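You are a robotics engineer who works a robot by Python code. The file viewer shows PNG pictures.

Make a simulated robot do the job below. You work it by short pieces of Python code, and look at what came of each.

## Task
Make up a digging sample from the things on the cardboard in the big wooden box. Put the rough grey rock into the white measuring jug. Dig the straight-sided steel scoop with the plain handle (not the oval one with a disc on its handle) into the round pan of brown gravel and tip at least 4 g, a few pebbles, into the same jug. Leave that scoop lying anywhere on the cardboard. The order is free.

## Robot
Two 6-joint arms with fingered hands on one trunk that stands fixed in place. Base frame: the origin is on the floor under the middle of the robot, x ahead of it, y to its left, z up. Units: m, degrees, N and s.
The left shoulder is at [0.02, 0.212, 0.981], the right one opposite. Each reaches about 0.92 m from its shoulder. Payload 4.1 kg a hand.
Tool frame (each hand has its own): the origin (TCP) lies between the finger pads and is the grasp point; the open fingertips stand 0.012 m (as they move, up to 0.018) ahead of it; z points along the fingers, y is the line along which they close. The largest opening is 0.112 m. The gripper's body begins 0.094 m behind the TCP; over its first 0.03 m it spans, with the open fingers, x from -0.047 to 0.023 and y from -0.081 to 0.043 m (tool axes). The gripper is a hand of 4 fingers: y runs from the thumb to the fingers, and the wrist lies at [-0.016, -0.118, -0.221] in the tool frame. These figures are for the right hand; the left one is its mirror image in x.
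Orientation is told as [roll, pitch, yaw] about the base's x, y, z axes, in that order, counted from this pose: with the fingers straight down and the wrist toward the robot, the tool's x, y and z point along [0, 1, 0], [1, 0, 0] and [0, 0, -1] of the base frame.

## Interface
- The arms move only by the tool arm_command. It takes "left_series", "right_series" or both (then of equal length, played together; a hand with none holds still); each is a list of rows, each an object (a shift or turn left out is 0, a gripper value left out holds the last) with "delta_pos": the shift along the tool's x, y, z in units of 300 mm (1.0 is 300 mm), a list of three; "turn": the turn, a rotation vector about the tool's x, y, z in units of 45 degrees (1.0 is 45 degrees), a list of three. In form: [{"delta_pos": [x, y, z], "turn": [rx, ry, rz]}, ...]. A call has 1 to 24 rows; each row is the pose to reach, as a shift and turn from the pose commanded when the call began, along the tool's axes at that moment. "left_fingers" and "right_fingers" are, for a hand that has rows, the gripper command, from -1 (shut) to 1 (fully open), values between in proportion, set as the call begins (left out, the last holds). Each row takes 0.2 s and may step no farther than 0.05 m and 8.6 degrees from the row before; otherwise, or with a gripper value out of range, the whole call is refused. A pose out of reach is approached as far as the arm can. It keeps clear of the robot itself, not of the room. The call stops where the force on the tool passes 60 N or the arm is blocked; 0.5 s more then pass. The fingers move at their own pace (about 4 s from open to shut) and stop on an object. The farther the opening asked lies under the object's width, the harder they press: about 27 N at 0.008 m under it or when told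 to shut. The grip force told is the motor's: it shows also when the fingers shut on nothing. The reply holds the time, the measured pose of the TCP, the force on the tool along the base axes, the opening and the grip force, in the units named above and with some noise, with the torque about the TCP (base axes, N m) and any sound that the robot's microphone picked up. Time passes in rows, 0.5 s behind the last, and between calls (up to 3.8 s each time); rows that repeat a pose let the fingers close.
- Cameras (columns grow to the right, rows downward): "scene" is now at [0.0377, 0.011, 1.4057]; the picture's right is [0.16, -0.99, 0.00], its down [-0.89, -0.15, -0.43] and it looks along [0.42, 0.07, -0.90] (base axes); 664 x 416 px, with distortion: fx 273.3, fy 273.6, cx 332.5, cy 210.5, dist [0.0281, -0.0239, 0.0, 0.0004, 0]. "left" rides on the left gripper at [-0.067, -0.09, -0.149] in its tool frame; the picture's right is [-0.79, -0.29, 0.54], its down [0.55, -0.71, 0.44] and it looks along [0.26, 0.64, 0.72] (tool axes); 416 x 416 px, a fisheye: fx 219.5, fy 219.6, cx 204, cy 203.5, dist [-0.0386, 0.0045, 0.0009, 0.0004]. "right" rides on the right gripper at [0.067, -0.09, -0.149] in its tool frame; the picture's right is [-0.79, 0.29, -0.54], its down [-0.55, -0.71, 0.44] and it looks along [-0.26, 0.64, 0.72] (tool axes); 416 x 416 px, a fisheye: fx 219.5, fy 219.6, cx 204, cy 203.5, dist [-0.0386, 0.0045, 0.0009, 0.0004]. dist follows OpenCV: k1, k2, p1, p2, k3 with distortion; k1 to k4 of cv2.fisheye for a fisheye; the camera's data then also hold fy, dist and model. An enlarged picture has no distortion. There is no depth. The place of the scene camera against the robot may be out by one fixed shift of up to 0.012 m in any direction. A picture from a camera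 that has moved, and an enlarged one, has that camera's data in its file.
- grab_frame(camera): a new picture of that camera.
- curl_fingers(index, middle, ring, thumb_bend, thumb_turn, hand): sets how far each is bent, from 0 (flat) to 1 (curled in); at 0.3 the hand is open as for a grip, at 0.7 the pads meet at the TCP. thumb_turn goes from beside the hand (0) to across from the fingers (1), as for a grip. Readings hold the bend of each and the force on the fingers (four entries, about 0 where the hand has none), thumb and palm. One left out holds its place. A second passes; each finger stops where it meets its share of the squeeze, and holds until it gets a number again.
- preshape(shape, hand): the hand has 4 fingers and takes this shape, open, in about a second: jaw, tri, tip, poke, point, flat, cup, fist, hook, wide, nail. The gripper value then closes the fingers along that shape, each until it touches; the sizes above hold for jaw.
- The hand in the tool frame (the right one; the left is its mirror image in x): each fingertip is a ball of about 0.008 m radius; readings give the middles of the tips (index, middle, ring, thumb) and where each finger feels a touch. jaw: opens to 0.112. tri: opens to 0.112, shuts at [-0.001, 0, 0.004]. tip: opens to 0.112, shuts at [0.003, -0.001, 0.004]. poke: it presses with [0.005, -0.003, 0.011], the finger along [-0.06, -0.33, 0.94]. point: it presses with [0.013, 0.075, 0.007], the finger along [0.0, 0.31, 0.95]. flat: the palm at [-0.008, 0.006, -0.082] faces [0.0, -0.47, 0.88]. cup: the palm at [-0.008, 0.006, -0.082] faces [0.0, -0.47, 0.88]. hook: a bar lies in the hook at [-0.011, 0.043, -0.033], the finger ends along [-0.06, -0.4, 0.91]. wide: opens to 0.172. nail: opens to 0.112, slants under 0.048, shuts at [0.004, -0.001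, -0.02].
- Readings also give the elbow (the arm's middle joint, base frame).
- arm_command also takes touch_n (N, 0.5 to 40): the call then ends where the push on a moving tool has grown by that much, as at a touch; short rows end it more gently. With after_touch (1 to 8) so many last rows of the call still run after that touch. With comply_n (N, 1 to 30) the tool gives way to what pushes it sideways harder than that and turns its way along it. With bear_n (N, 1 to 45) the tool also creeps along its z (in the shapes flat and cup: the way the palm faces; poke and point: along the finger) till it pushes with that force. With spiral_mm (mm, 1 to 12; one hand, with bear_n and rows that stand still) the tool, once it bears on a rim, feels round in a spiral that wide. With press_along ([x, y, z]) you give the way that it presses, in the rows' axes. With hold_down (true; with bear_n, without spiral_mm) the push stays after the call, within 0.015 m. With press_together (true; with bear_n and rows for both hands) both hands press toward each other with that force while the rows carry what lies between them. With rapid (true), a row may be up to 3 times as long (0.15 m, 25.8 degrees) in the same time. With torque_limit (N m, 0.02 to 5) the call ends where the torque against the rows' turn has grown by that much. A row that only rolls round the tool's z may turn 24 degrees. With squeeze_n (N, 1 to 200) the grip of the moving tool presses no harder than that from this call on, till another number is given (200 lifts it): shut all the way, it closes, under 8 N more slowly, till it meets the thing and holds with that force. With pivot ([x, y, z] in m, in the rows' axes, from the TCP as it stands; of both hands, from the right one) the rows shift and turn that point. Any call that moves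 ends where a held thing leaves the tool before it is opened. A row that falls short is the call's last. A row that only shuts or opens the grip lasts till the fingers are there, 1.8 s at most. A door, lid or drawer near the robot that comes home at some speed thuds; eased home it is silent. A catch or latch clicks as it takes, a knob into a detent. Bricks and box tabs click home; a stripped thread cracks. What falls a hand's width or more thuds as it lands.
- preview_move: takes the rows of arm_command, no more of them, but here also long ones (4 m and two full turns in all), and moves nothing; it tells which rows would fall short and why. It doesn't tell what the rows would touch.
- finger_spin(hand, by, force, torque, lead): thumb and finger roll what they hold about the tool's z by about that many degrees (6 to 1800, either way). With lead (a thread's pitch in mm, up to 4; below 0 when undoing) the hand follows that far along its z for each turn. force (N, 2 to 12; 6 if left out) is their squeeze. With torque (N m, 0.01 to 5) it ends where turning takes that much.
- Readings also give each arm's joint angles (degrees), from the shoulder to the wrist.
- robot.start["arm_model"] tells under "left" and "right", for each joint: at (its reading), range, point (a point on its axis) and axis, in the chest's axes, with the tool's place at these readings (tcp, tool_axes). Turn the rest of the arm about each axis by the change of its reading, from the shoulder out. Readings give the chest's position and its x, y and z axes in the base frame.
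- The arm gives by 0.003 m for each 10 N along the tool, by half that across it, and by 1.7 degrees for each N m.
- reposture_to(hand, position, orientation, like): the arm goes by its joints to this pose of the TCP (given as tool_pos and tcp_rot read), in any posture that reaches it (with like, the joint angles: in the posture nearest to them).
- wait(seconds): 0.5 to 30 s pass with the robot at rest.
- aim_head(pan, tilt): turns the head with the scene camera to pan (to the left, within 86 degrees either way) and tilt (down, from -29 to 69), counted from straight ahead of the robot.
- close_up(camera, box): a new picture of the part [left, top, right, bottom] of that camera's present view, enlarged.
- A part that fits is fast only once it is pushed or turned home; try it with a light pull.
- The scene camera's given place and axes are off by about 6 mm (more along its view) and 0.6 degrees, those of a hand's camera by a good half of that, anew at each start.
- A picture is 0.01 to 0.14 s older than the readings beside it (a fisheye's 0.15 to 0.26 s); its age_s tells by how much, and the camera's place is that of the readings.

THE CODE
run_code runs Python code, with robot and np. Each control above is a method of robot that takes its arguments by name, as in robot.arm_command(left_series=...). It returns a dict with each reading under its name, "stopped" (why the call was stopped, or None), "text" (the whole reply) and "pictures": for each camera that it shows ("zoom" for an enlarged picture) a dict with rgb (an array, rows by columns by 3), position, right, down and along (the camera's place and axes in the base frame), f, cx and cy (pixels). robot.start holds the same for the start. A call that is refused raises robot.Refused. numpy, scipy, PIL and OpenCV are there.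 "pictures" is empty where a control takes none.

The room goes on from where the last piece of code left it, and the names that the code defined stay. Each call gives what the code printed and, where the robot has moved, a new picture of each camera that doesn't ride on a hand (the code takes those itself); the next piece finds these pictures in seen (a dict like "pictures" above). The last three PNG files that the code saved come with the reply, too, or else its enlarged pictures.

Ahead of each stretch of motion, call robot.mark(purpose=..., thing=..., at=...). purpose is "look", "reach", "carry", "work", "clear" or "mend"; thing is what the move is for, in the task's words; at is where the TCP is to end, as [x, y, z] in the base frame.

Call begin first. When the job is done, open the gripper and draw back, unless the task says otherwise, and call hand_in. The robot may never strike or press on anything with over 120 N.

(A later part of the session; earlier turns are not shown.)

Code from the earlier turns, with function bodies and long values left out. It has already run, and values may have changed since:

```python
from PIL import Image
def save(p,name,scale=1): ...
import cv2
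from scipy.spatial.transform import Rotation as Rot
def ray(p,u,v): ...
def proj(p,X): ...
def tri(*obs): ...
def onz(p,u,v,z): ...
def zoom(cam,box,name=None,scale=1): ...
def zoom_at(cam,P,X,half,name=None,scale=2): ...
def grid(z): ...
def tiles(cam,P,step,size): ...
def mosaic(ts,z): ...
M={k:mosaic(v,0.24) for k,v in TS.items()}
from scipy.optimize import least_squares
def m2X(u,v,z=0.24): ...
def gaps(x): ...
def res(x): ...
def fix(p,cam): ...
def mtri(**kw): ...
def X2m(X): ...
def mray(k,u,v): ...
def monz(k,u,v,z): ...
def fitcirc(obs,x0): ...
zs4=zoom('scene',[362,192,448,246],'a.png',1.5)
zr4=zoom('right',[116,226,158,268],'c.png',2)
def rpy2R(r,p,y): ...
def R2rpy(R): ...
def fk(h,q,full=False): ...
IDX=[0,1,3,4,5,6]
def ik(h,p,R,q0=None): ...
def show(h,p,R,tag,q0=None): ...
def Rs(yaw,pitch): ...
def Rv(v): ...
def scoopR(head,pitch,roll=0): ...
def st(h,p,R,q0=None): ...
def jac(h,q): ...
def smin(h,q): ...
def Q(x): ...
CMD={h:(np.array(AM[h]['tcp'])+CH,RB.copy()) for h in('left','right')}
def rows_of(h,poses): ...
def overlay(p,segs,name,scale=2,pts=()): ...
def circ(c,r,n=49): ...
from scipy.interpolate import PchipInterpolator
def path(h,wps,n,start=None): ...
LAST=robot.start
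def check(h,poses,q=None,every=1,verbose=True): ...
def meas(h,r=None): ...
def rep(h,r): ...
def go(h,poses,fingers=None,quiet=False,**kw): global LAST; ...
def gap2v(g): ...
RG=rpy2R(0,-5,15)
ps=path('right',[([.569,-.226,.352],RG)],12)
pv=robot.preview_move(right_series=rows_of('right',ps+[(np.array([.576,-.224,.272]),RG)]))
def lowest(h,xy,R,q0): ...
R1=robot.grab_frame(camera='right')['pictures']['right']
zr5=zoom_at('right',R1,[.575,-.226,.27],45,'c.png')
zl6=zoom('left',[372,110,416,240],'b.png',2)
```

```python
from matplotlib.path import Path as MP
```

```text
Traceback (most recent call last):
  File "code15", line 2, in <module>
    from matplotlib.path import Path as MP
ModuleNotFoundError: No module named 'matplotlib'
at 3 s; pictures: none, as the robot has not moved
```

```python
A=fix(zr4,'right');B=fix(zr5,'right');Sx=fix(zs4,'scene');Lx=fix(zl6,'left')
for n,a,b,s in [('spot1',(312,387),(353,291),(449,305)),('spot2',(483,402),(561,339),(514,285)),('spot3',(490,498),(540,466),(540,322)),('cornerA',(623,325),(705,294),(563,238)),('cornerB',(615,500),(670,504),(589,307)),('ridge',(467,335),(560,240),(505,260)),('spot4',(345,308),(407,207),(450,270)),('spot5',(349,553),(349,513),(489,361)),('spot6',(543,354),(630,299),(538,260))]:
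    print(n,*tri((A,a[0]/2,a[1]/2),(B,b[0]/2,b[1]/2)),*tri((A,a[0]/2,a[1]/2),(B,b[0]/2,b[1]/2),(Sx,s[0]/1.5,s[1]/1.5)))
sil=[(A,np.array([(418,212),(520,255),(623,325),(615,500),(455,585),(335,592),(275,550),(250,480),(258,370),(310,280)])/2),
(B,np.array([(510,122),(545,133),(615,185),(660,255),(705,294),(672,420),(670,504),(560,545),(470,575),(335,565),(270,525),(243,440),(285,275),(345,200),(440,143)])/2),
(Sx,np.array([(465,222),(520,227),(563,238),(589,307),(530,365),(480,385),(440,360),(417,295),(425,265)])/1.5),
(Lx,np.array([(548,465),(565,410),(590,387),(690,343),(755,321),(900,320),(900,400),(832,450),(760,490),(680,503),(600,490)])/2)]
g=np.stack(np.meshgrid(np.arange(.52,.63,.002),np.arange(-.28,-.17,.002),np.arange(.238,.33,.002),indexing='ij'),-1).reshape(-1,3)
ok=np.ones(len(g),bool)
for p,poly in sil:
    m=np.zeros((1000,1000),np.uint8);cv2.fillPoly(m,[np.round(poly).astype(np.int32)],1)
    uv=np.clip(np.round(proj(p,g)).astype(int),0,999);ok&=m[uv[:,1],uv[:,0]]>0
H=g[ok];print('centre',H.mean(0))
T=(H-[.575,-.224,.279])@RG
for z in np.arange(.24,.32,.008):
    k=abs(H[:,2]-z)<.0011
    if k.any(): print(round(z,3),'tool x',T[k,0].min().round(3),T[k,0].max().round(3),'tool y',T[k,1].min().round(3),T[k,1].max().round(3))
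overlay(fix(R1,'right'),[circ([.638,-.081,.3836],.0596),circ([.638,-.081,.237],.048)],'r.png',2,pts=[meas('right')[0]+meas('right')[1]@np.array(t) for t in LAST['right_fingertips']])
```

```text
spot1 [ 0.5684 -0.2043  0.2805] [0.0, 0.0] [ 0.5687 -0.2043  0.2797] [0.0, 0.1, 0.1]
spot2 [ 0.5697 -0.2262  0.3057] [0.1, 0.1] [ 0.5718 -0.2259  0.301 ] [0.8, 1.4, 2.1]
spot3 [ 0.5611 -0.2361  0.2946] [0.0, 0.0] [ 0.5612 -0.2362  0.2942] [0.1, 0.2, 0.3]
cornerA [ 0.5971 -0.2416  0.296 ] [0.1, 0.1] [ 0.5968 -0.2417  0.2966] [0.3, 0.1, 0.4]
cornerB [ 0.5724 -0.2551  0.2905] [0.2, 0.2] [ 0.5724 -0.2551  0.2906] [0.2, 0.2, 0.1]
ridge [ 0.5744 -0.2172  0.3141] [0.4, 0.4] [ 0.5747 -0.2172  0.3136] [0.5, 0.3, 0.2]
spot4 [ 0.581  -0.2019  0.2844] [0.0, 0.0] [ 0.5798 -0.2018  0.2868] [0.2, 0.3, 0.3]
spot5 [ 0.5529 -0.2249  0.2656] [0.4, 0.4] [ 0.5524 -0.2242  0.268 ] [0.1, 0.9, 1.0]
spot6 [ 0.5822 -0.231   0.3041] [0.1, 0.1] [ 0.5816 -0.231   0.3051] [0.3, 0.1, 0.4]
centre [ 0.5784 -0.2239  0.276 ]
0.24 tool x -0.044 0.019 tool y -0.023 0.033
0.248 tool x -0.041 0.022 tool y -0.024 0.033
0.256 tool x -0.039 0.024 tool y -0.025 0.034
0.264 tool x -0.037 0.026 tool y -0.026 0.034
0.272 tool x -0.034 0.028 tool y -0.026 0.034
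0.28 tool x -0.032 0.029 tool y -0.025 0.032
0.288 tool x -0.029 0.03 tool y -0.024 0.029
0.296 tool x -0.026 0.031 tool y -0.023 0.026
0.304 tool x -0.02 0.032 tool y -0.021 0.023
0.312 tool x -0.016 0.034 tool y -0.02 0.018
0.32 tool x -0.01 0.035 tool y -0.019 0.013
at 3 s; pictures: r.png
```

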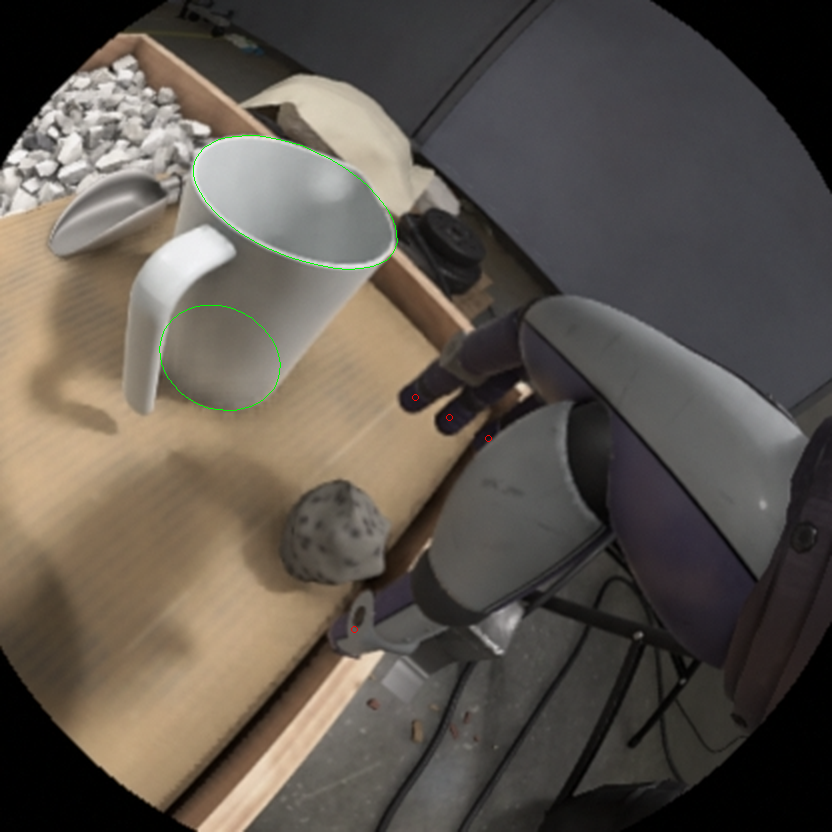

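```python
PG=np.array([.578,-.224,.282])
ps=path('right',[(PG,RG)],7)
pv=robot.preview_move(right_series=rows_of('right',ps));print(pv['text'])
assert 'fall short' not in pv['text']
robot.mark(purpose='reach',thing='rough grey rock',at=PG.tolist())
r=go('right',ps,fingers=gap2v(.086),quiet=True)
print(r['stopped'],r['right_force'],r['right_finger forces'])
if not r['stopped']:
    r=go('right',[CMD['right']]*2,fingers=-1,squeeze_n=18)
R2=robot.grab_frame(camera='right')['pictures']['right'];save(R2,'r.png',2)
a=zoom('scene',[362,185,458,245],'a.png',1.5)
```

```text
every row is in reach
right fingertips at the last pose, as now bent (base frame): [[0.63, -0.198, 0.282], [0.637, -0.22, 0.283], [0.643, -0.242, 0.287], [0.521, -0.239, 0.273]]
err mm [-0.3  0.2 -0.7] deg 0.3
None [0.7, 0.0, 0.0] [0.0, 0.0, 0.0, 0.0, 0.0, 0.1]
stopped None t 6.7
  right_tool_pos [0.5782, -0.2243, 0.2818]
  right_tcp_rot [0.1, -5.1, 14.9]
  right_force [-0.8, 0.4, 4.2]
  right_mean force [-0.03, -0.05, 0.76]
  right_wrist_torque [0.03, 0.02, 0.0]
  right_finger_gap 0.0485
  right_gripper_force 17.9
  right_shape jaw
  right_bend [0.51, 0.53, 0.56, 0.54, 1.0]
  right_finger forces [8.8, 6.1, 0.0, 0.0, 14.7, 0.0]
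  right_fingertips [[0.0087, 0.0336, 0.0048], [-0.0108, 0.032, 0.0036], [-0.0314, 0.0269, 0.0001], [0.0, -0.0322, 0.0034]]
  right_touch [[0.0099, 0.0304, 0.0066], [-0.0102, 0.0273, 0.0063], None, [-0.0016, -0.0274, 0.0055]]
  right_joint angles [21.3, 117.4, 0.0, 39.7, -27.3, -19.1, -14.4]
  right joints allow a turn about the tool's z of [10.0, 0.0]
err mm [ 0.2 -0.3 -0.2] deg 0.2
at 7 s; pictures: scene, r.png, a.png
```

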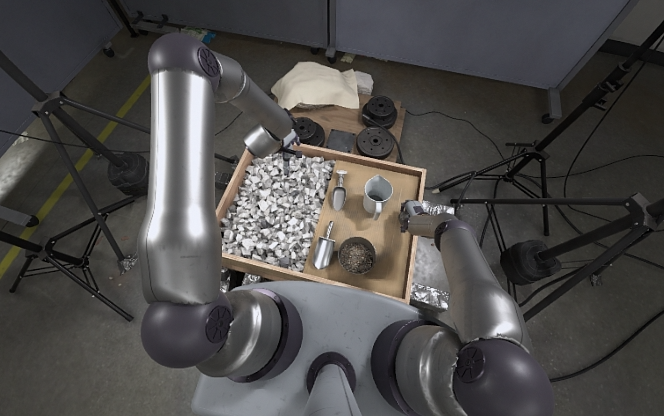

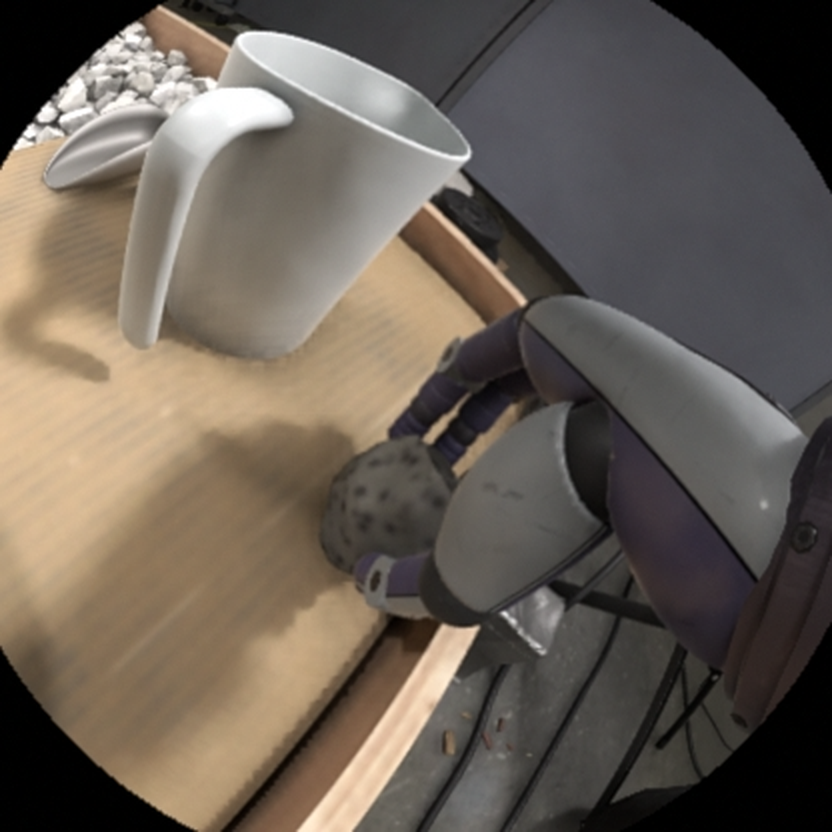

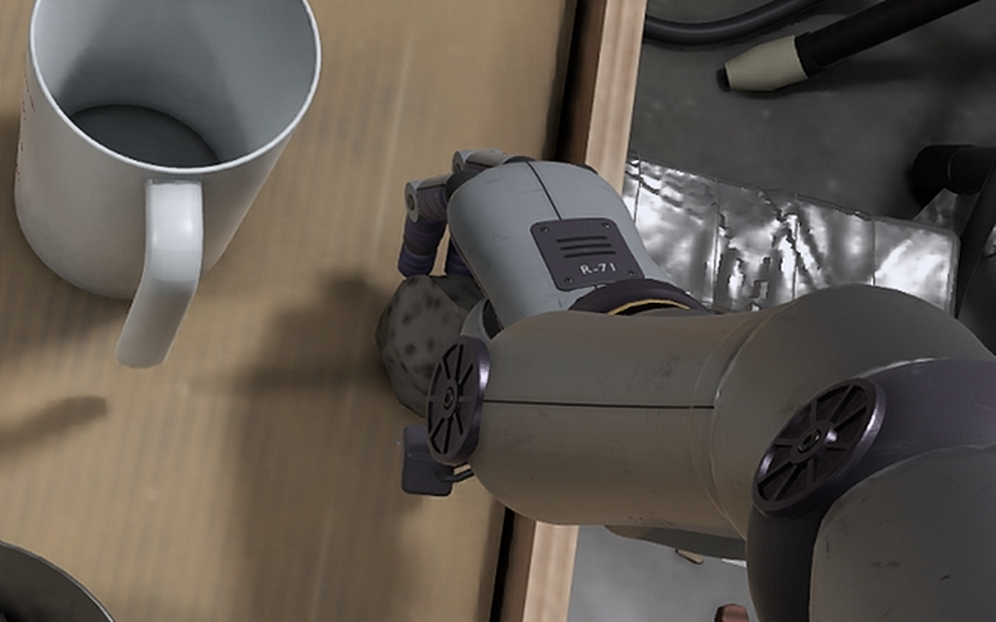

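```python
RJ=rpy2R(-2,-5,32)
ps=path('right',[([.576,-.222,.36],RG),([.585,-.195,.455],rpy2R(-.5,-5,19)),([.622,-.11,.47],rpy2R(-1.5,-5,29)),([.634,-.080,.44],RJ)],15)
check('right',ps,every=2)
pv=robot.preview_move(right_series=rows_of('right',ps));print(pv['text'])
assert 'fall short' not in pv['text']
robot.mark(purpose='carry',thing='rough grey rock',at=[.635,-.08,.35])
r=go('right',ps)
R3=robot.grab_frame(camera='right')['pictures']['right'];overlay(fix(R3,'right'),[circ([.638,-.081,.3836],.0596)],'r.png',2)
zl7=zoom('left',[360,80,416,220],'b.png',2)
zs7=zoom('scene',[335,150,431,210],'a.png',1.5)
```

```text
0 [ 0.578 -0.224  0.286] [ 0. -5. 15.] [ 21. 116.  42. -26. -20. -16.] e0.0 dq2 s-0.039 step 0.004 0.0
2 [ 0.576 -0.224  0.317] [ 0. -5. 15.] [ 20. 108.  55. -18. -25. -23.] e0.0 dq7 s-0.056 step 0.018 0.0
4 [ 0.576 -0.222  0.367] [-0. -5. 15.] [ 17.  99.  70. -12. -29. -27.] e0.0 dq7 s-0.070 step 0.027 0.0
6 [ 0.581 -0.207  0.436] [-0. -5. 17.] [ 13.  88.  83.  -8. -32. -29.] e0.0 dq6 s-0.075 step 0.036 1.5
8 [ 0.594 -0.173  0.463] [-1. -5. 22.] [  8.  86.  84.  -7. -29. -30.] e0.0 dq2 s-0.070 step 0.024 2.7
10 [ 0.618 -0.119  0.47 ] [-1. -5. 28.] [  3.  89.  77.  -8. -23. -30.] e0.0 dq4 s-0.056 step 0.028 2.8
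12 [ 0.63  -0.09   0.454] [-2. -5. 31.] [  1.  93.  69. -10. -19. -28.] e0.0 dq4 s-0.048 step 0.018 1.2
14 [ 0.634 -0.08   0.44 ] [-2. -5. 32.] [  0.  96.  65. -12. -17. -27.] e0.0 dq1 s-0.044 step 0.005 0.2
every row is in reach
right fingertips at the last pose, as now bent (base frame): [[0.658, -0.054, 0.437], [0.667, -0.072, 0.439], [0.673, -0.092, 0.443], [0.607, -0.097, 0.434]]
stopped stopped in row 6 (right hand): the held thing left the tool; the commanded pose is now the measured one t 12.4
  right_tool_pos [0.5749, -0.2216, 0.3696]
  right_tcp_rot [0.0, -5.1, 14.9]
  right_force [0.0, -0.3, 0.3]
  right_wrist_torque [-0.02, -0.01, 0.02]
  right_finger_gap 0.0169
  right_gripper_force 0.0
  right_shape jaw
  right_bend [0.63, 0.64, 0.65, 0.65, 1.0]
  right_finger forces [0.1, 0.0, 0.1, 0.0, 0.0, 0.0]
  right_fingertips [[0.0082, 0.0177, 0.0034], [-0.0108, 0.016, 0.0041], [-0.0296, 0.0152, -0.0001], [0.0003, -0.0164, 0.0026]]
  right_joint angles [17.0, 98.5, 0.0, 70.4, -11.6, -30.0, -27.1]
  right joints allow a turn about the tool's z of [100.0, -30.0]
  stopped in row 6 (right hand) the held thing left the tool; the commanded pose is now the measured one
err mm [ -59.1 -141.6  -70.4] deg 17.0
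at 13 s; pictures: scene, r.png, b.png, a.png
```

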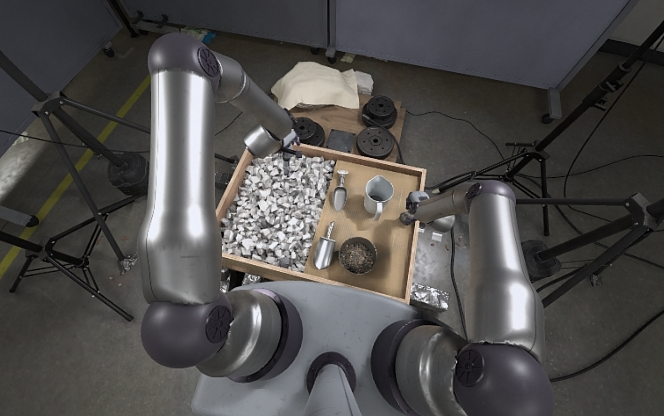

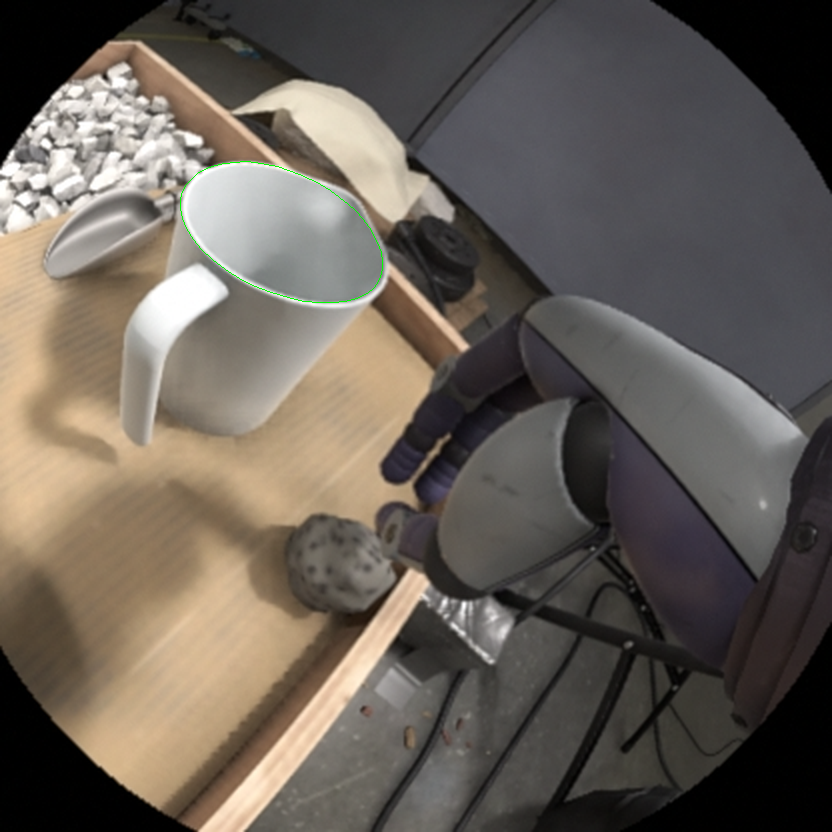

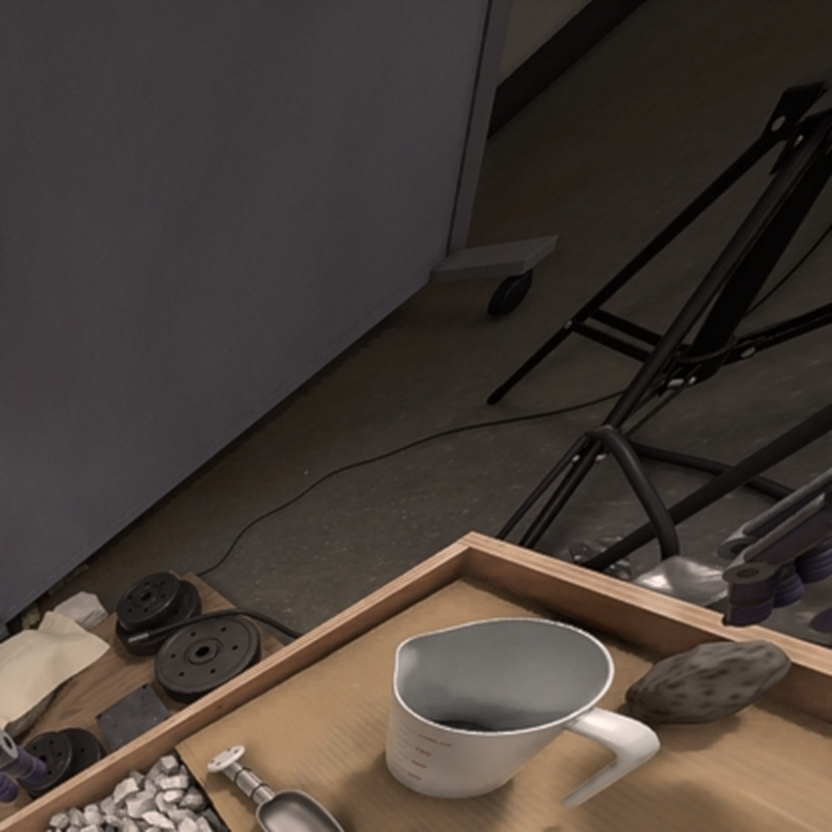

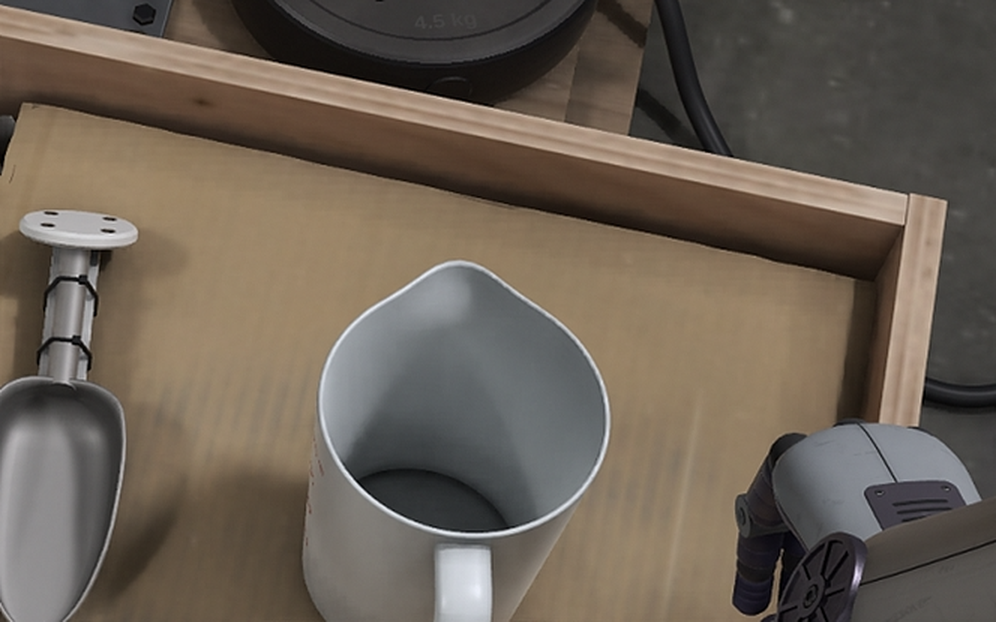

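```python
print(r['text'])
zr8=zoom_at('right',R3,[.575,-.23,.27],42,'c.png')
zl8=zoom('left',[396,115,416,250],'b.png',2)
zs8=zoom('scene',[362,192,448,246],'a.png',1.5)
```

```text
time_s: 12.4
left_tool_pos: [0.5718, 0.254, 0.6158]
left_tcp_rot: [-0.1, 0.1, -0.1]
left_force: [-0.4, 0.6, -0.3]
left_wrist_torque: [0.03, 0.0, 0.01]
left_finger_gap: 0.1115
left_gripper_force: 0.0
left_shape: jaw
left_bend: [0.3, 0.3, 0.3, 0.3, 0.97]
left_finger forces: [0.1, 0.0, 0.0, 0.1, 0.1, 0.0]
left_fingertips: [[-0.0122, 0.0634, 0.0046], [0.0109, 0.0639, 0.0038], [0.034, 0.064, -0.0002], [0.001, -0.0636, 0.002]]
left_joint angles: [6.7, 61.0, 0.0, 99.0, 31.1, -23.0, -46.7]
left_elbow: [0.3599, 0.3006, 1.1062]
right_tool_pos: [0.5749, -0.2216, 0.3696]
right_tcp_rot: [0.0, -5.1, 14.9]
right_force: [0.0, -0.3, 0.3]
right_wrist_torque: [-0.02, -0.01, 0.02]
right_finger_gap: 0.0169
right_gripper_force: 0.0
right_shape: jaw
right_bend: [0.63, 0.64, 0.65, 0.65, 1.0]
right_finger forces: [0.1, 0.0, 0.1, 0.0, 0.0, 0.0]
right_fingertips: [[0.0082, 0.0177, 0.0034], [-0.0108, 0.016, 0.0041], [-0.0296, 0.0152, -0.0001], [0.0003, -0.0164, 0.0026]]
right_joint angles: [17.0, 98.5, 0.0, 70.4, -11.6, -30.0, -27.1]
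right_elbow: [0.366, -0.2832, 0.8581]
right joints allow a turn about the tool's z of: [100.0, -30.0]
chest position: [0.0002, -0.0003, 0.9812]
chest axes: [[1.0, 0.0, 0.0], [0.0, 1.0, 0.0], [0.0, 0.0, 1.0]]
head pan, tilt: [9.3, 64.8]
stopped in row 6 (right hand): the held thing left the tool; the commanded pose is now the measured one
at 18 s; pictures: c.png, b.png, a.png
```

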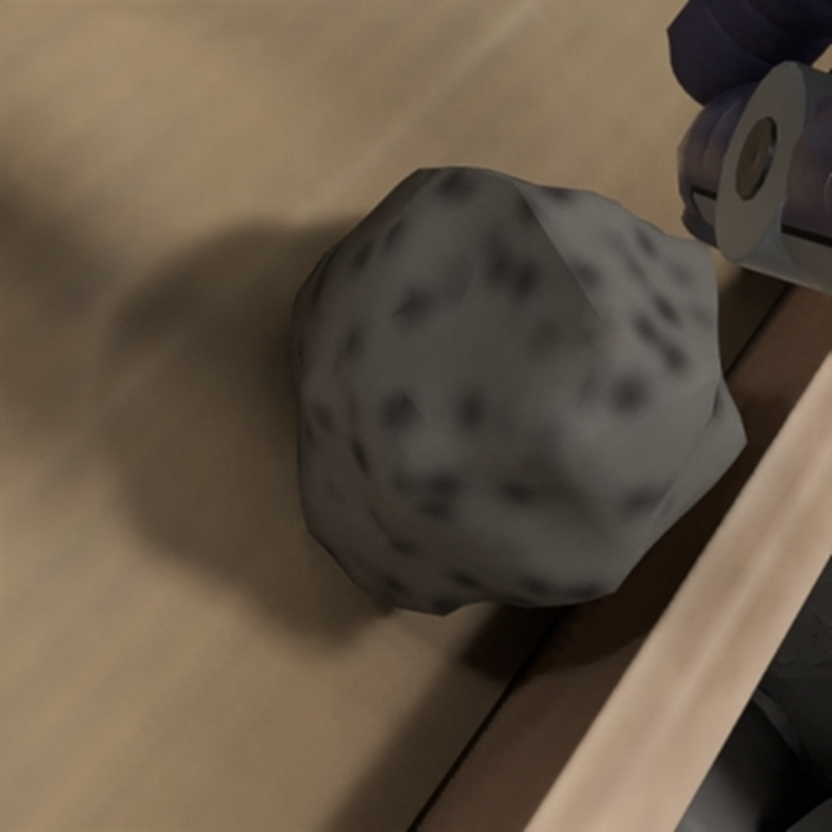

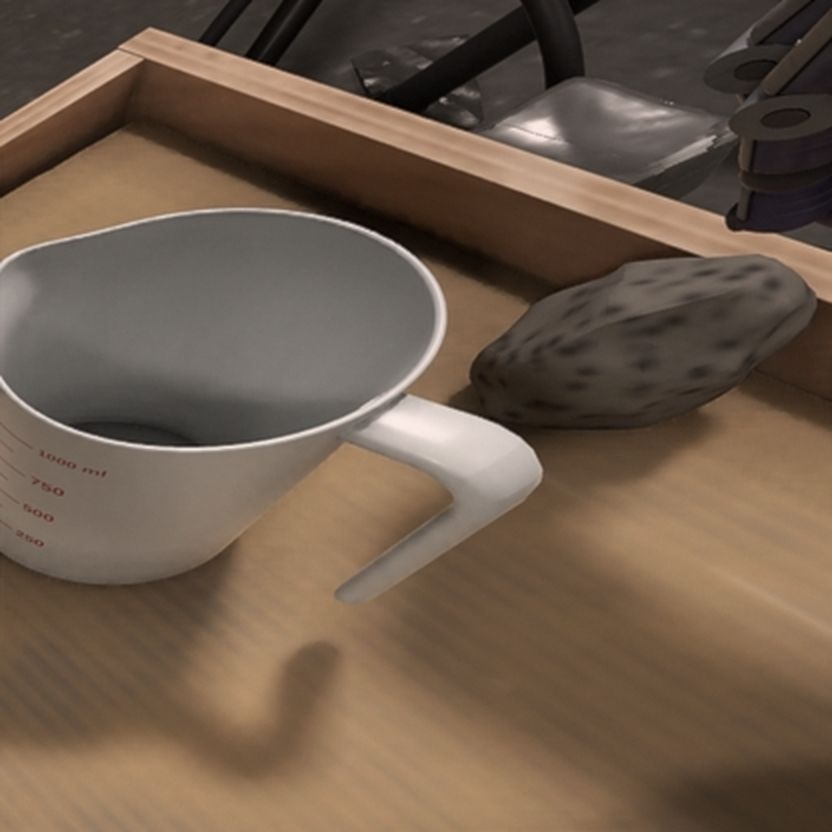

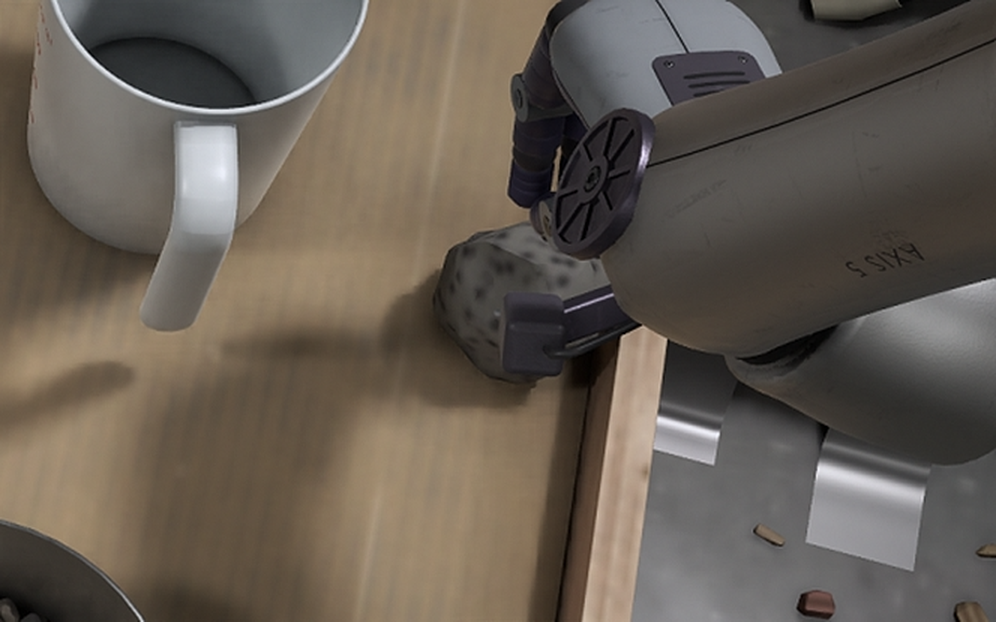

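```python
S1=robot.grab_frame(camera='scene')['pictures']['scene'];L1=robot.grab_frame(camera='left')['pictures']['left']
TS1={'scene':tiles('scene',S1,55,70),'left':tiles('left',L1,50,60)}
M1={k:mosaic(v,0.24) for k,v in TS1.items()}
def shift(k,u,v,h=40,Ma=M,Mb=M1):
    a=cv2.cvtColor(Ma[k],cv2.COLOR_RGB2GRAY)[v-h:v+h,u-h:u+h];b=cv2.cvtColor(Mb[k],cv2.COLOR_RGB2GRAY)[v-h-25:v+h+25,u-h-25:u+h+25]
    rr=cv2.matchTemplate(b,a,cv2.TM_CCOEFF_NORMED);j,i=np.unravel_index(rr.argmax(),rr.shape);return -(j-25)*.8,-(i-25)*.8,round(float(rr.max()),2)
for n,(u,v) in dict(stones=(300,400),oval=(645,200),scoop=(620,520),pan=(800,590),jug=(860,260)).items(): print(n,shift('scene',u,v),shift('left',u,v))
Image.fromarray(M1['scene']).save('m_scene.png')
OB=np.array([[0.5687,-0.2043,0.2797],[0.5700,-0.2262,0.305],[0.5612,-0.2362,0.2942],[0.5968,-0.2417,0.2966],[0.5724,-0.2551,0.2906],[0.5747,-0.2172,0.3136],[0.5798,-0.2018,0.2868],[0.5816,-0.231,0.3051]])
uv=np.array([(398,410),(630,391),(644,498),(712,247),(746,440),(597,308),(415,303),(665,310)])/2
B2=fix(zr8,'right');c0=np.array([.578,-.224,.275])
s=least_squares(lambda x:(proj(B2,Rot.from_rotvec(x[3:]).apply(OB-c0)+c0+x[:3])-uv).ravel(),np.zeros(6));xr=s.x
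print(xr[:3],np.degrees(xr[3:]),np.round(s.fun,1))
sil2=[(B2,np.array([(420,168),(480,168),(595,191),(712,247),(746,440),(612,593),(440,615),(375,595),(305,527),(290,340),(297,295),(335,245)])/2),
(fix(zl8,'left'),np.array([(470,370),(480,352),(545,296),(625,262),(765,254),(800,272),(817,300),(810,320),(738,385),(650,427),(520,428),(490,415)])/2)]
g2=Rot.from_rotvec(xr[3:]).apply(g-c0)+c0+xr[:3];ok2=ok&(g2[:,2]>.237)
for p,poly in sil2:
    m=np.zeros((1000,1000),np.uint8);cv2.fillPoly(m,[np.round(poly).astype(np.int32)],1)
    uv_=np.clip(np.round(proj(p,g2)).astype(int),0,999);ok2&=m[uv_[:,1],uv_[:,0]]>0
H2=g2[ok2];print(H2.mean(0),len(H2)*.008,'cm3')
def slices(Hh,name):
    im=np.full((800,800,3),255,np.uint8)
    for t in np.arange(0,800,80): im[t,:]=220;im[:,t]=220
    for z,col in zip((.25,.26,.27,.28,.29,.30,.31),[(0,0,0),(0,0,255),(0,190,190),(0,170,0),(230,160,0),(255,0,0),(255,0,255)]):
        k=abs(Hh[:,2]-z)<.0015
        if k.sum()>3: cv2.polylines(im,[cv2.convexHull(np.stack([(-.18-Hh[k,1])*8000,(.63-Hh[k,0])*8000],1).astype(np.int32))],True,col,2)
    return im
Image.fromarray(np.hstack([slices(g[ok2],''),slices(H2,'')])).save('sl.png')
```

```text
stones (np.float64(0.0), np.float64(0.0), 1.0) (np.float64(0.0), np.float64(0.0), 1.0)
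oval (np.float64(0.0), np.float64(-5.6000000000000005), 0.99) (np.float64(0.0), np.float64(-5.6000000000000005), 0.99)
scoop (np.float64(0.0), np.float64(-5.6000000000000005), 0.99) (np.float64(0.0), np.float64(-5.6000000000000005), 0.99)
pan (np.float64(0.0), np.float64(-4.800000000000001), 0.93) (np.float64(0.0), np.float64(-4.800000000000001), 0.9)
jug (np.float64(-0.8), np.float64(-6.4), 0.99) (np.float64(0.0), np.float64(-7.2), 0.96)
[ 0.0005 -0.0118 -0.0021] [-0.7399  1.7122 26.8368] [-1.8 -1.4 -2.3 -2.5 -0.5 -3.4 -1.2 -0.1  2.9  2.6  2.3  2.9  0.1  2.1  0.5 -0.1]
[ 0.5815 -0.2353  0.2715] 179.808 cm3
at 24 s; pictures: m_scene.png, sl.png
```

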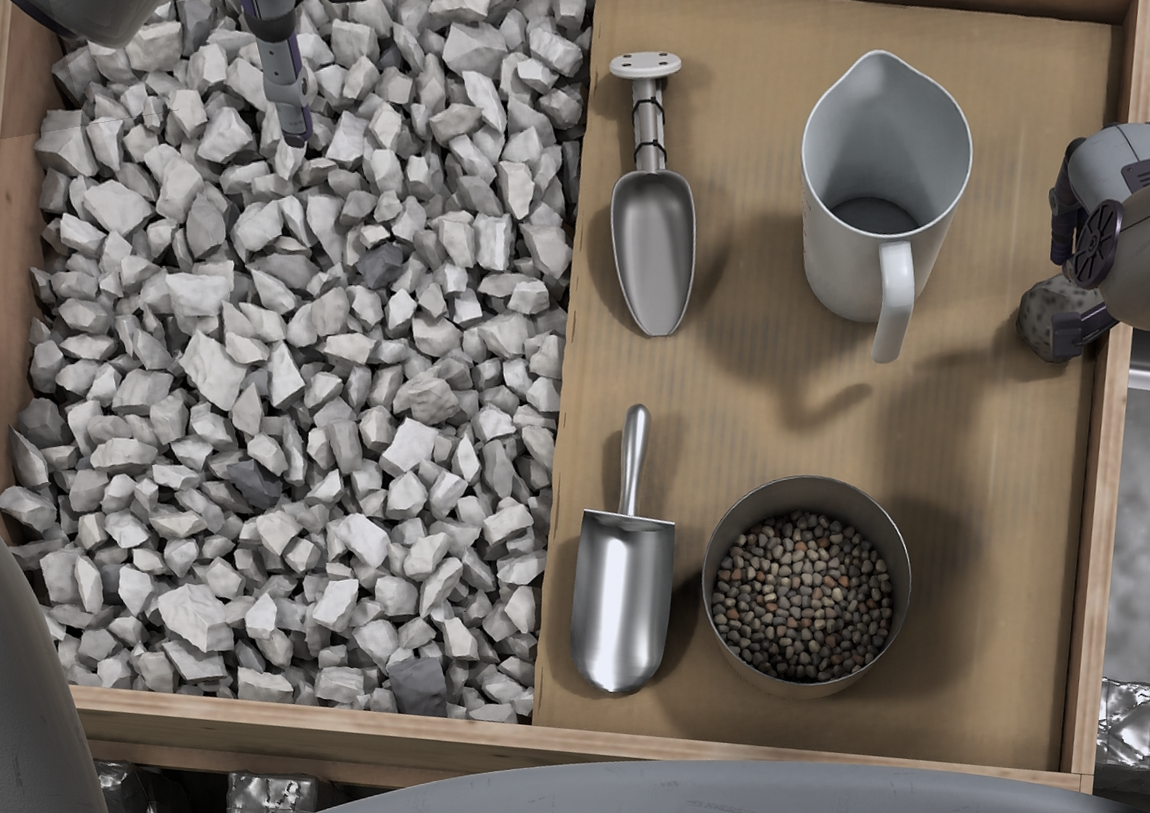

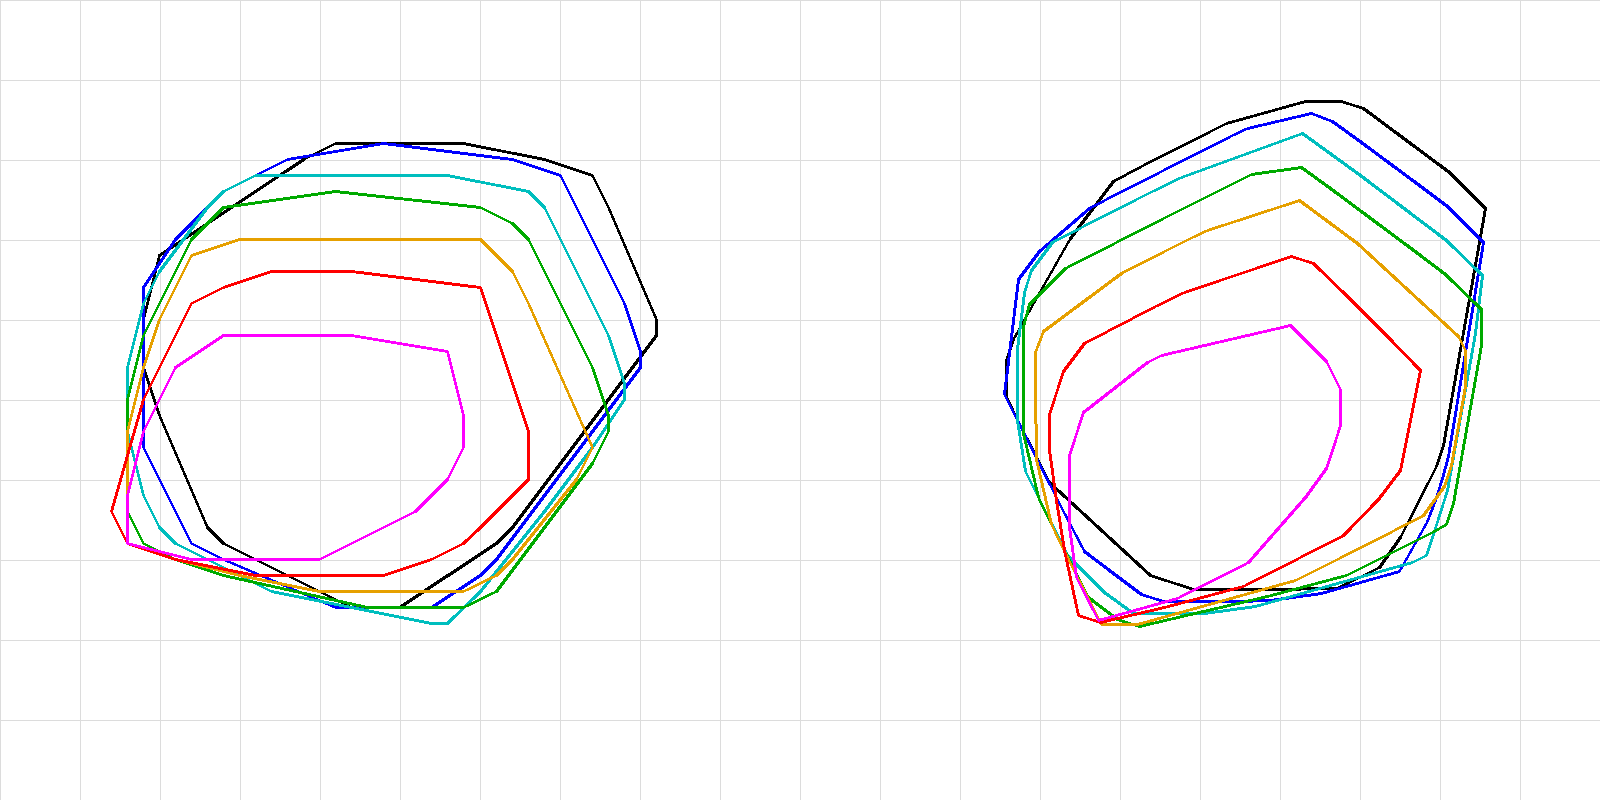

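```python
def look_view(p,X,name=None,half=.05,n=500):
    o=np.array(p['position']);a=np.array(X)-o;dist=np.linalg.norm(a);a/=dist
    rt=np.cross(a,[0,0,1.]);rt/=np.linalg.norm(rt);dn=np.cross(a,rt);f=n/2/half*dist
    uu,vv=np.meshgrid(np.arange(n),np.arange(n));D=a+((uu-n/2)/f)[...,None]*rt+((vv-n/2)/f)[...,None]*dn
    uv=proj(p,o+D.reshape(-1,3)).reshape(n,n,2).astype(np.float32)
    return dict(rgb=cv2.remap(p['rgb'].astype(np.uint8),uv[...,0],uv[...,1],cv2.INTER_CUBIC),position=o,right=rt,down=dn,along=a,f=f,cx=n/2,cy=n/2)
c1=c0+xr[:3]
V1=[look_view(p,c0) for p in(A,B,Sx,Lx)];V2=[look_view(p,c1) for p in(B2,fix(zl8,'left'))]
def enh(im):
    g_=im.astype(float);m=np.median(g_[200:300,200:300]);return np.clip(g_/m*130,0,255).astype(np.uint8)
Image.fromarray(np.vstack([np.hstack([enh(v['rgb']) for v in(V1[0],V1[1],V2[0])]),np.hstack([enh(v['rgb']) for v in(V1[2],V1[3],V2[1])])])).save('v.png')
```

```text
at 24 s; pictures: v.png
```

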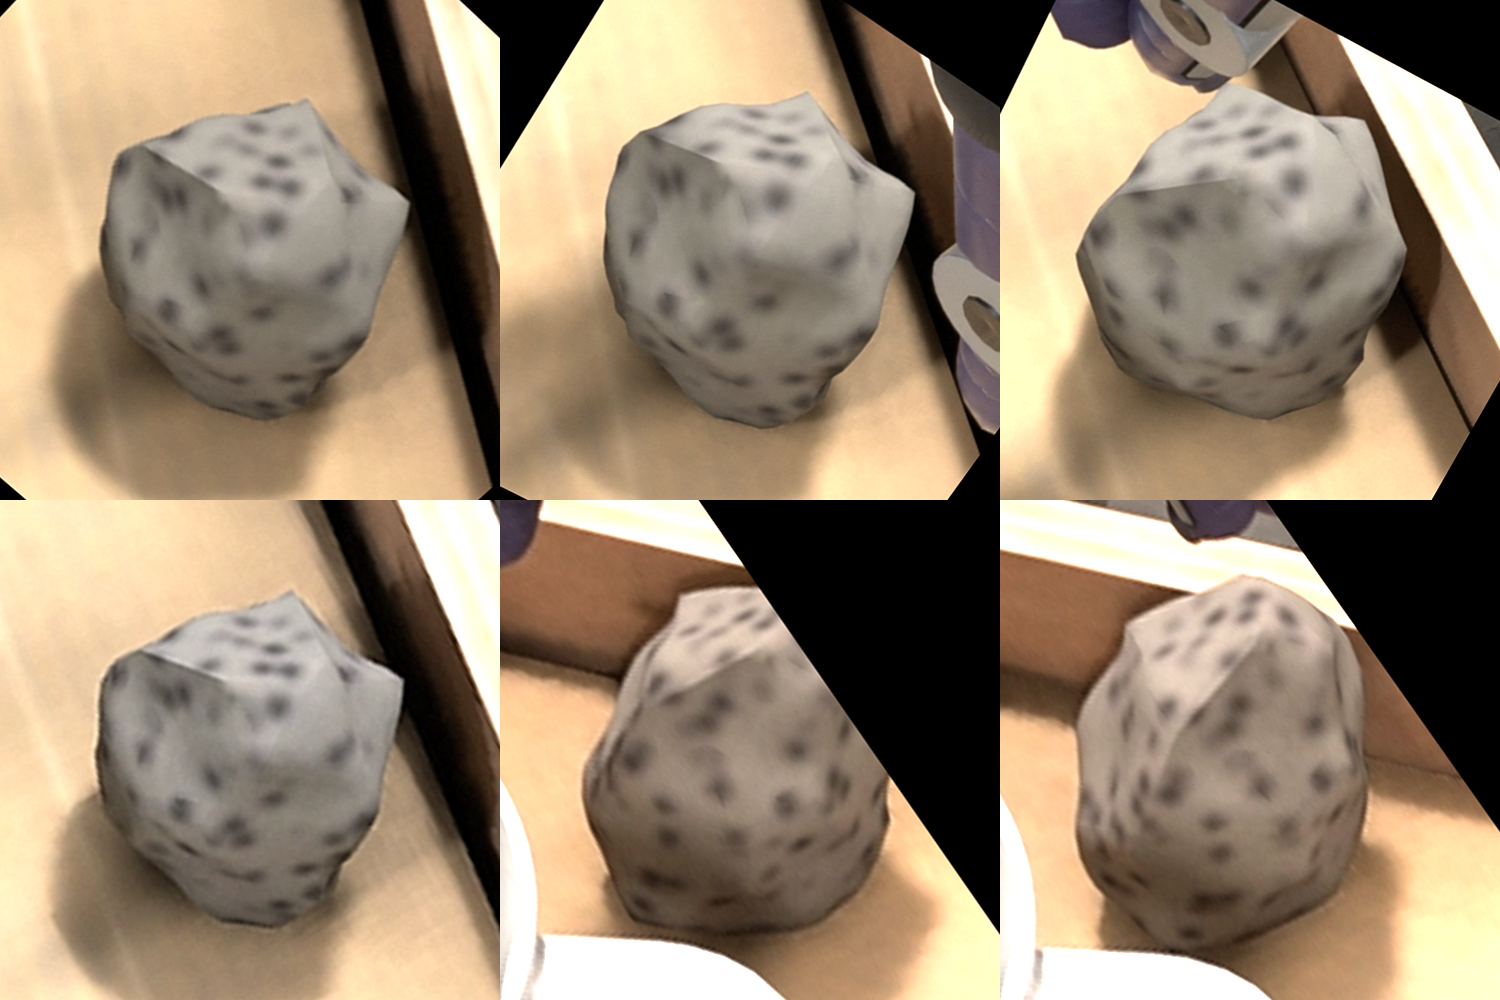

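```python
VV=[V1[0],V1[1],V2[0],V1[2],V1[3],V2[1]]
SP={'1':[(168,310),(667,302),(1227,333),(181,806),(786,802),(1322,778)],
'2':[(271,223),(775,198),(1296,182),(277,707),(1288,614)],
'3':[(335,272),(842,258),(1363,206),(341,751)],
'4':[(139,247),(637,241),(1165,296),(144,751),(720,788),(1258,785)],
'7':[(202,286),(701,271),(1250,288),(212,777),(795,749),(1314,724)],
'8':[(262,313),(765,302),(1314,281),(273,798)],
'9':[(120,170),(1100,238),(117,677),(630,758),(1170,787)],
'10':[(176,131),(1143,170),(170,636),(657,686),(1166,707)],
'11':[(254,128),(752,113),(1203,125),(245,622),(692,631),(1167,651)],
'12':[(278,162),(778,139),(1250,134),(273,648),(741,617),(1217,617)],
'6':[(289,187),(794,160),(1281,144),(289,670),(1253,597)],
'A':[(307,99),(807,92),(1227,83),(294,591),(680,594),(1126,629)],
'B':[(409,202),(914,193),(1366,119),(403,680)],
'5':[(290,378),(793,378),(1332,348),(305,869)],
'13':[(265,405),(769,410),(1330,381),(281,905)],
'14':[(178,350),(677,346),(1243,370),(190,850),(800,843),(1332,817)],
'15':[(238,379),(738,381),(1303,367),(246,874),(850,834)],
'16':[(322,357),(828,351),(335,838),(1355,315)],
'17':[(350,344),(858,336),(362,822),(1385,290)],
'18':[(663,805),(1213,822),(1110,288)],'19':[(665,837),(1219,853),(1113,315)],'20':[(655,880),(1210,900)],'21':[(642,905),(1189,934)],
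'22':[(182,196),(678,184),(1183,216),(182,694),(718,706),(1239,707)],'24':[(224,334),(723,326),(1290,326),(235,825),(838,778)]}
def obs_for(o,x):
    out=[];Rr=Rot.from_rotvec(x[3:]).as_matrix()
    for u,v in o:
        i=u//500+3*(v//500);p=dict(VV[i])
        if i in(2,5):
            p['position']=Rr.T@(p['position']-c0-x[:3])+c0
            for k in('right','down','along'): p[k]=Rr.T@p[k]
        out.append((p,u%500,v%500))
    return out
def rs(x):
    e=[]
    for o in SP.values():
        ob=obs_for(o,x);X=tri(*ob)[0]
        for p,u,v in ob: e+=list(proj(p,X)[0]-[u,v])
    return e
xr=least_squares(rs,xr,loss='soft_l1',f_scale=3).x;print(xr[:3],np.degrees(xr[3:]))
g2=Rot.from_rotvec(xr[3:]).apply(g-c0)+c0+xr[:3];ok2=ok&(g2[:,2]>.237)
for p,poly in sil2:
    m=np.zeros((1000,1000),np.uint8);cv2.fillPoly(m,[np.round(poly).astype(np.int32)],1)
    uv_=np.clip(np.round(proj(p,g2)).astype(int),0,999);ok2&=m[uv_[:,1],uv_[:,0]]>0
H2=g2[ok2];im=slices(H2,'');RP={}
for k,o in SP.items():
    X,e=tri(*obs_for(o,xr));RP[k]=X=Rot.from_rotvec(xr[3:]).apply(X-c0)+c0+xr[:3];print(k,X,e)
for k,t in zip(('i','m','t'),([0.0099,0.0304,0.0066],[-0.0102,0.0273,0.0063],[-0.0016,-0.0274,0.0055])): RP[k]=Rot.from_rotvec(xr[3:]).apply(PG+RG@t-c0)+c0+xr[:3]
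for k,X in RP.items():
    c=(int((-.18-X[1])*8000),int((.63-X[0])*8000));cv2.circle(im,c,5,(0,0,0),-1);cv2.putText(im,'%s:%d'%(k,X[2]*1000),(c[0]+6,c[1]),0,.5,(120,0,0),1)
Image.fromarray(im).save('sl.png')
save(look_view(fix(R2,'right'),c0,half=.07,n=600),'g.png')
```

```text
[ 0.0009 -0.0111 -0.0023] [ 0.9065  1.5595 25.1563]
1 [ 0.5601 -0.2223  0.2838] [0.3, 0.2, 1.2, 0.7, 0.1, 1.0]
2 [ 0.5712 -0.2411  0.3074] [0.4, 0.6, 0.9, 0.1, 1.3]
3 [ 0.5678 -0.2536  0.2945] [0.4, 0.4, 0.5, 0.5]
4 [ 0.5708 -0.2148  0.2868] [0.2, 0.4, 1.5, 0.5, 0.3, 1.5]
7 [ 0.5631 -0.2285  0.2917] [0.2, 0.1, 1.1, 0.4, 0.1, 1.1]
8 [ 0.5605 -0.2405  0.2877] [0.0, 0.3, 0.3, 0.6]
9 [ 0.5867 -0.2085  0.2886] [0.8, 1.9, 0.2, 1.0, 1.7]
10 [ 0.5904 -0.2194  0.2991] [0.6, 1.4, 0.2, 0.6, 1.3]
11 [ 0.5938 -0.2339  0.2992] [0.2, 0.3, 1.1, 0.2, 0.6, 1.1]
12 [ 0.5854 -0.2398  0.3042] [0.3, 0.4, 1.2, 0.3, 0.1, 1.2]
6 [ 0.579  -0.2431  0.3079] [0.1, 0.6, 1.4, 0.2, 1.3]
A [ 0.6043 -0.2432  0.2935] [0.4, 0.5, 0.7, 0.3, 0.7, 1.2]
B [ 0.5876 -0.2656  0.2877] [0.2, 0.6, 0.7, 0.1]
5 [ 0.5599 -0.2462  0.2552] [0.6, 0.2, 0.7, 1.1]
13 [ 0.5528 -0.242   0.2551] [0.2, 0.5, 0.0, 0.3]
14 [ 0.5575 -0.224   0.2704] [0.7, 0.3, 1.1, 0.3, 0.4, 1.7]
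15 [ 0.5541 -0.2358  0.2654] [0.5, 0.5, 0.3, 1.2, 0.3]
16 [ 0.563  -0.2523  0.2621] [0.8, 0.9, 1.7, 1.7]
17 [ 0.5628 -0.2578  0.2705] [0.2, 1.1, 1.5, 2.4]
18 [ 0.578  -0.2066  0.2835] [0.2, 1.2, 1.3]
19 [ 0.5767 -0.2058  0.2753] [0.2, 1.2, 1.4]
20 [ 0.5794 -0.2059  0.2602] [0.6, 0.6]
21 [ 0.5843 -0.2075  0.2459] [0.6, 0.6]
22 [ 0.5772 -0.2224  0.2995] [0.5, 1.0, 0.9, 0.5, 0.1, 0.9]
24 [ 0.5561 -0.2333  0.284 ] [0.5, 0.1, 0.8, 0.8, 0.3]
at 24 s; pictures: sl.png, g.png
```

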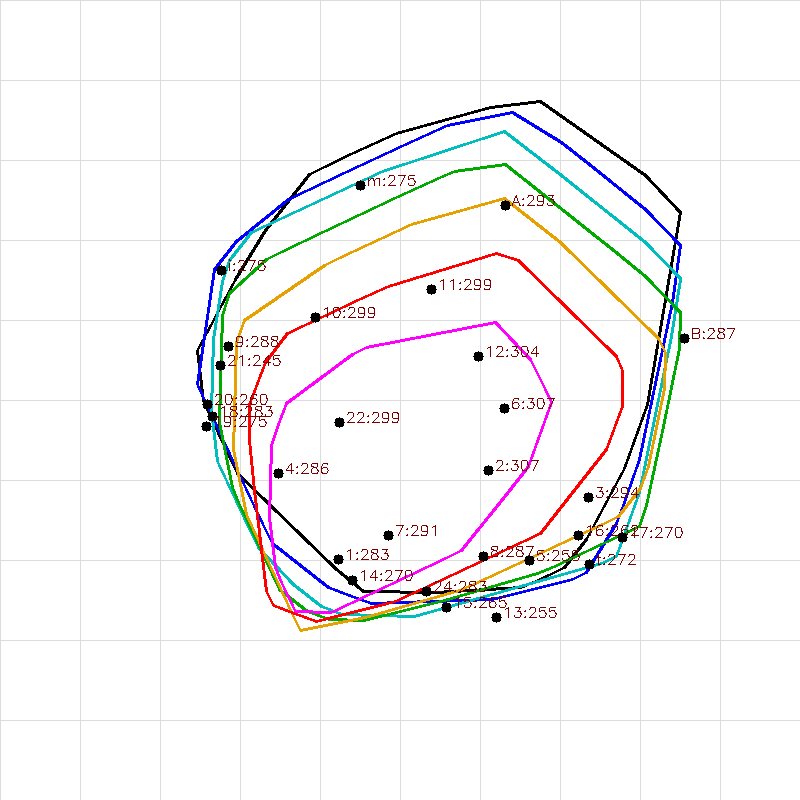

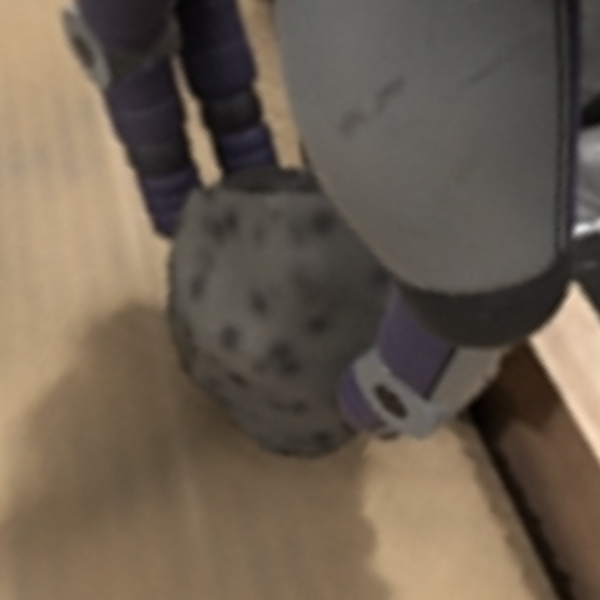

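```python
a=cv2.cvtColor(M['left'],cv2.COLOR_RGB2GRAY);b=cv2.cvtColor(M1['left'],cv2.COLOR_RGB2GRAY)
Image.fromarray(np.stack([a,b,b],-1)).save('d.png')
segs=[]
R2f=fix(R2,'right');lv=look_view(R2f,c0,half=.06,n=500)
P1={k:Rot.from_rotvec(xr[3:]).inv().apply(X-c0-xr[:3])+c0 for k,X in RP.items()}
lv['rgb']=enh(lv['rgb'])
overlay(lv,[],'g.png',1.6,pts=[P1[k] for k in('1','4','7','8','24','22','14','15','13','2','9','i','m','t')])
```

```text
at 24 s; pictures: d.png, g.png
```

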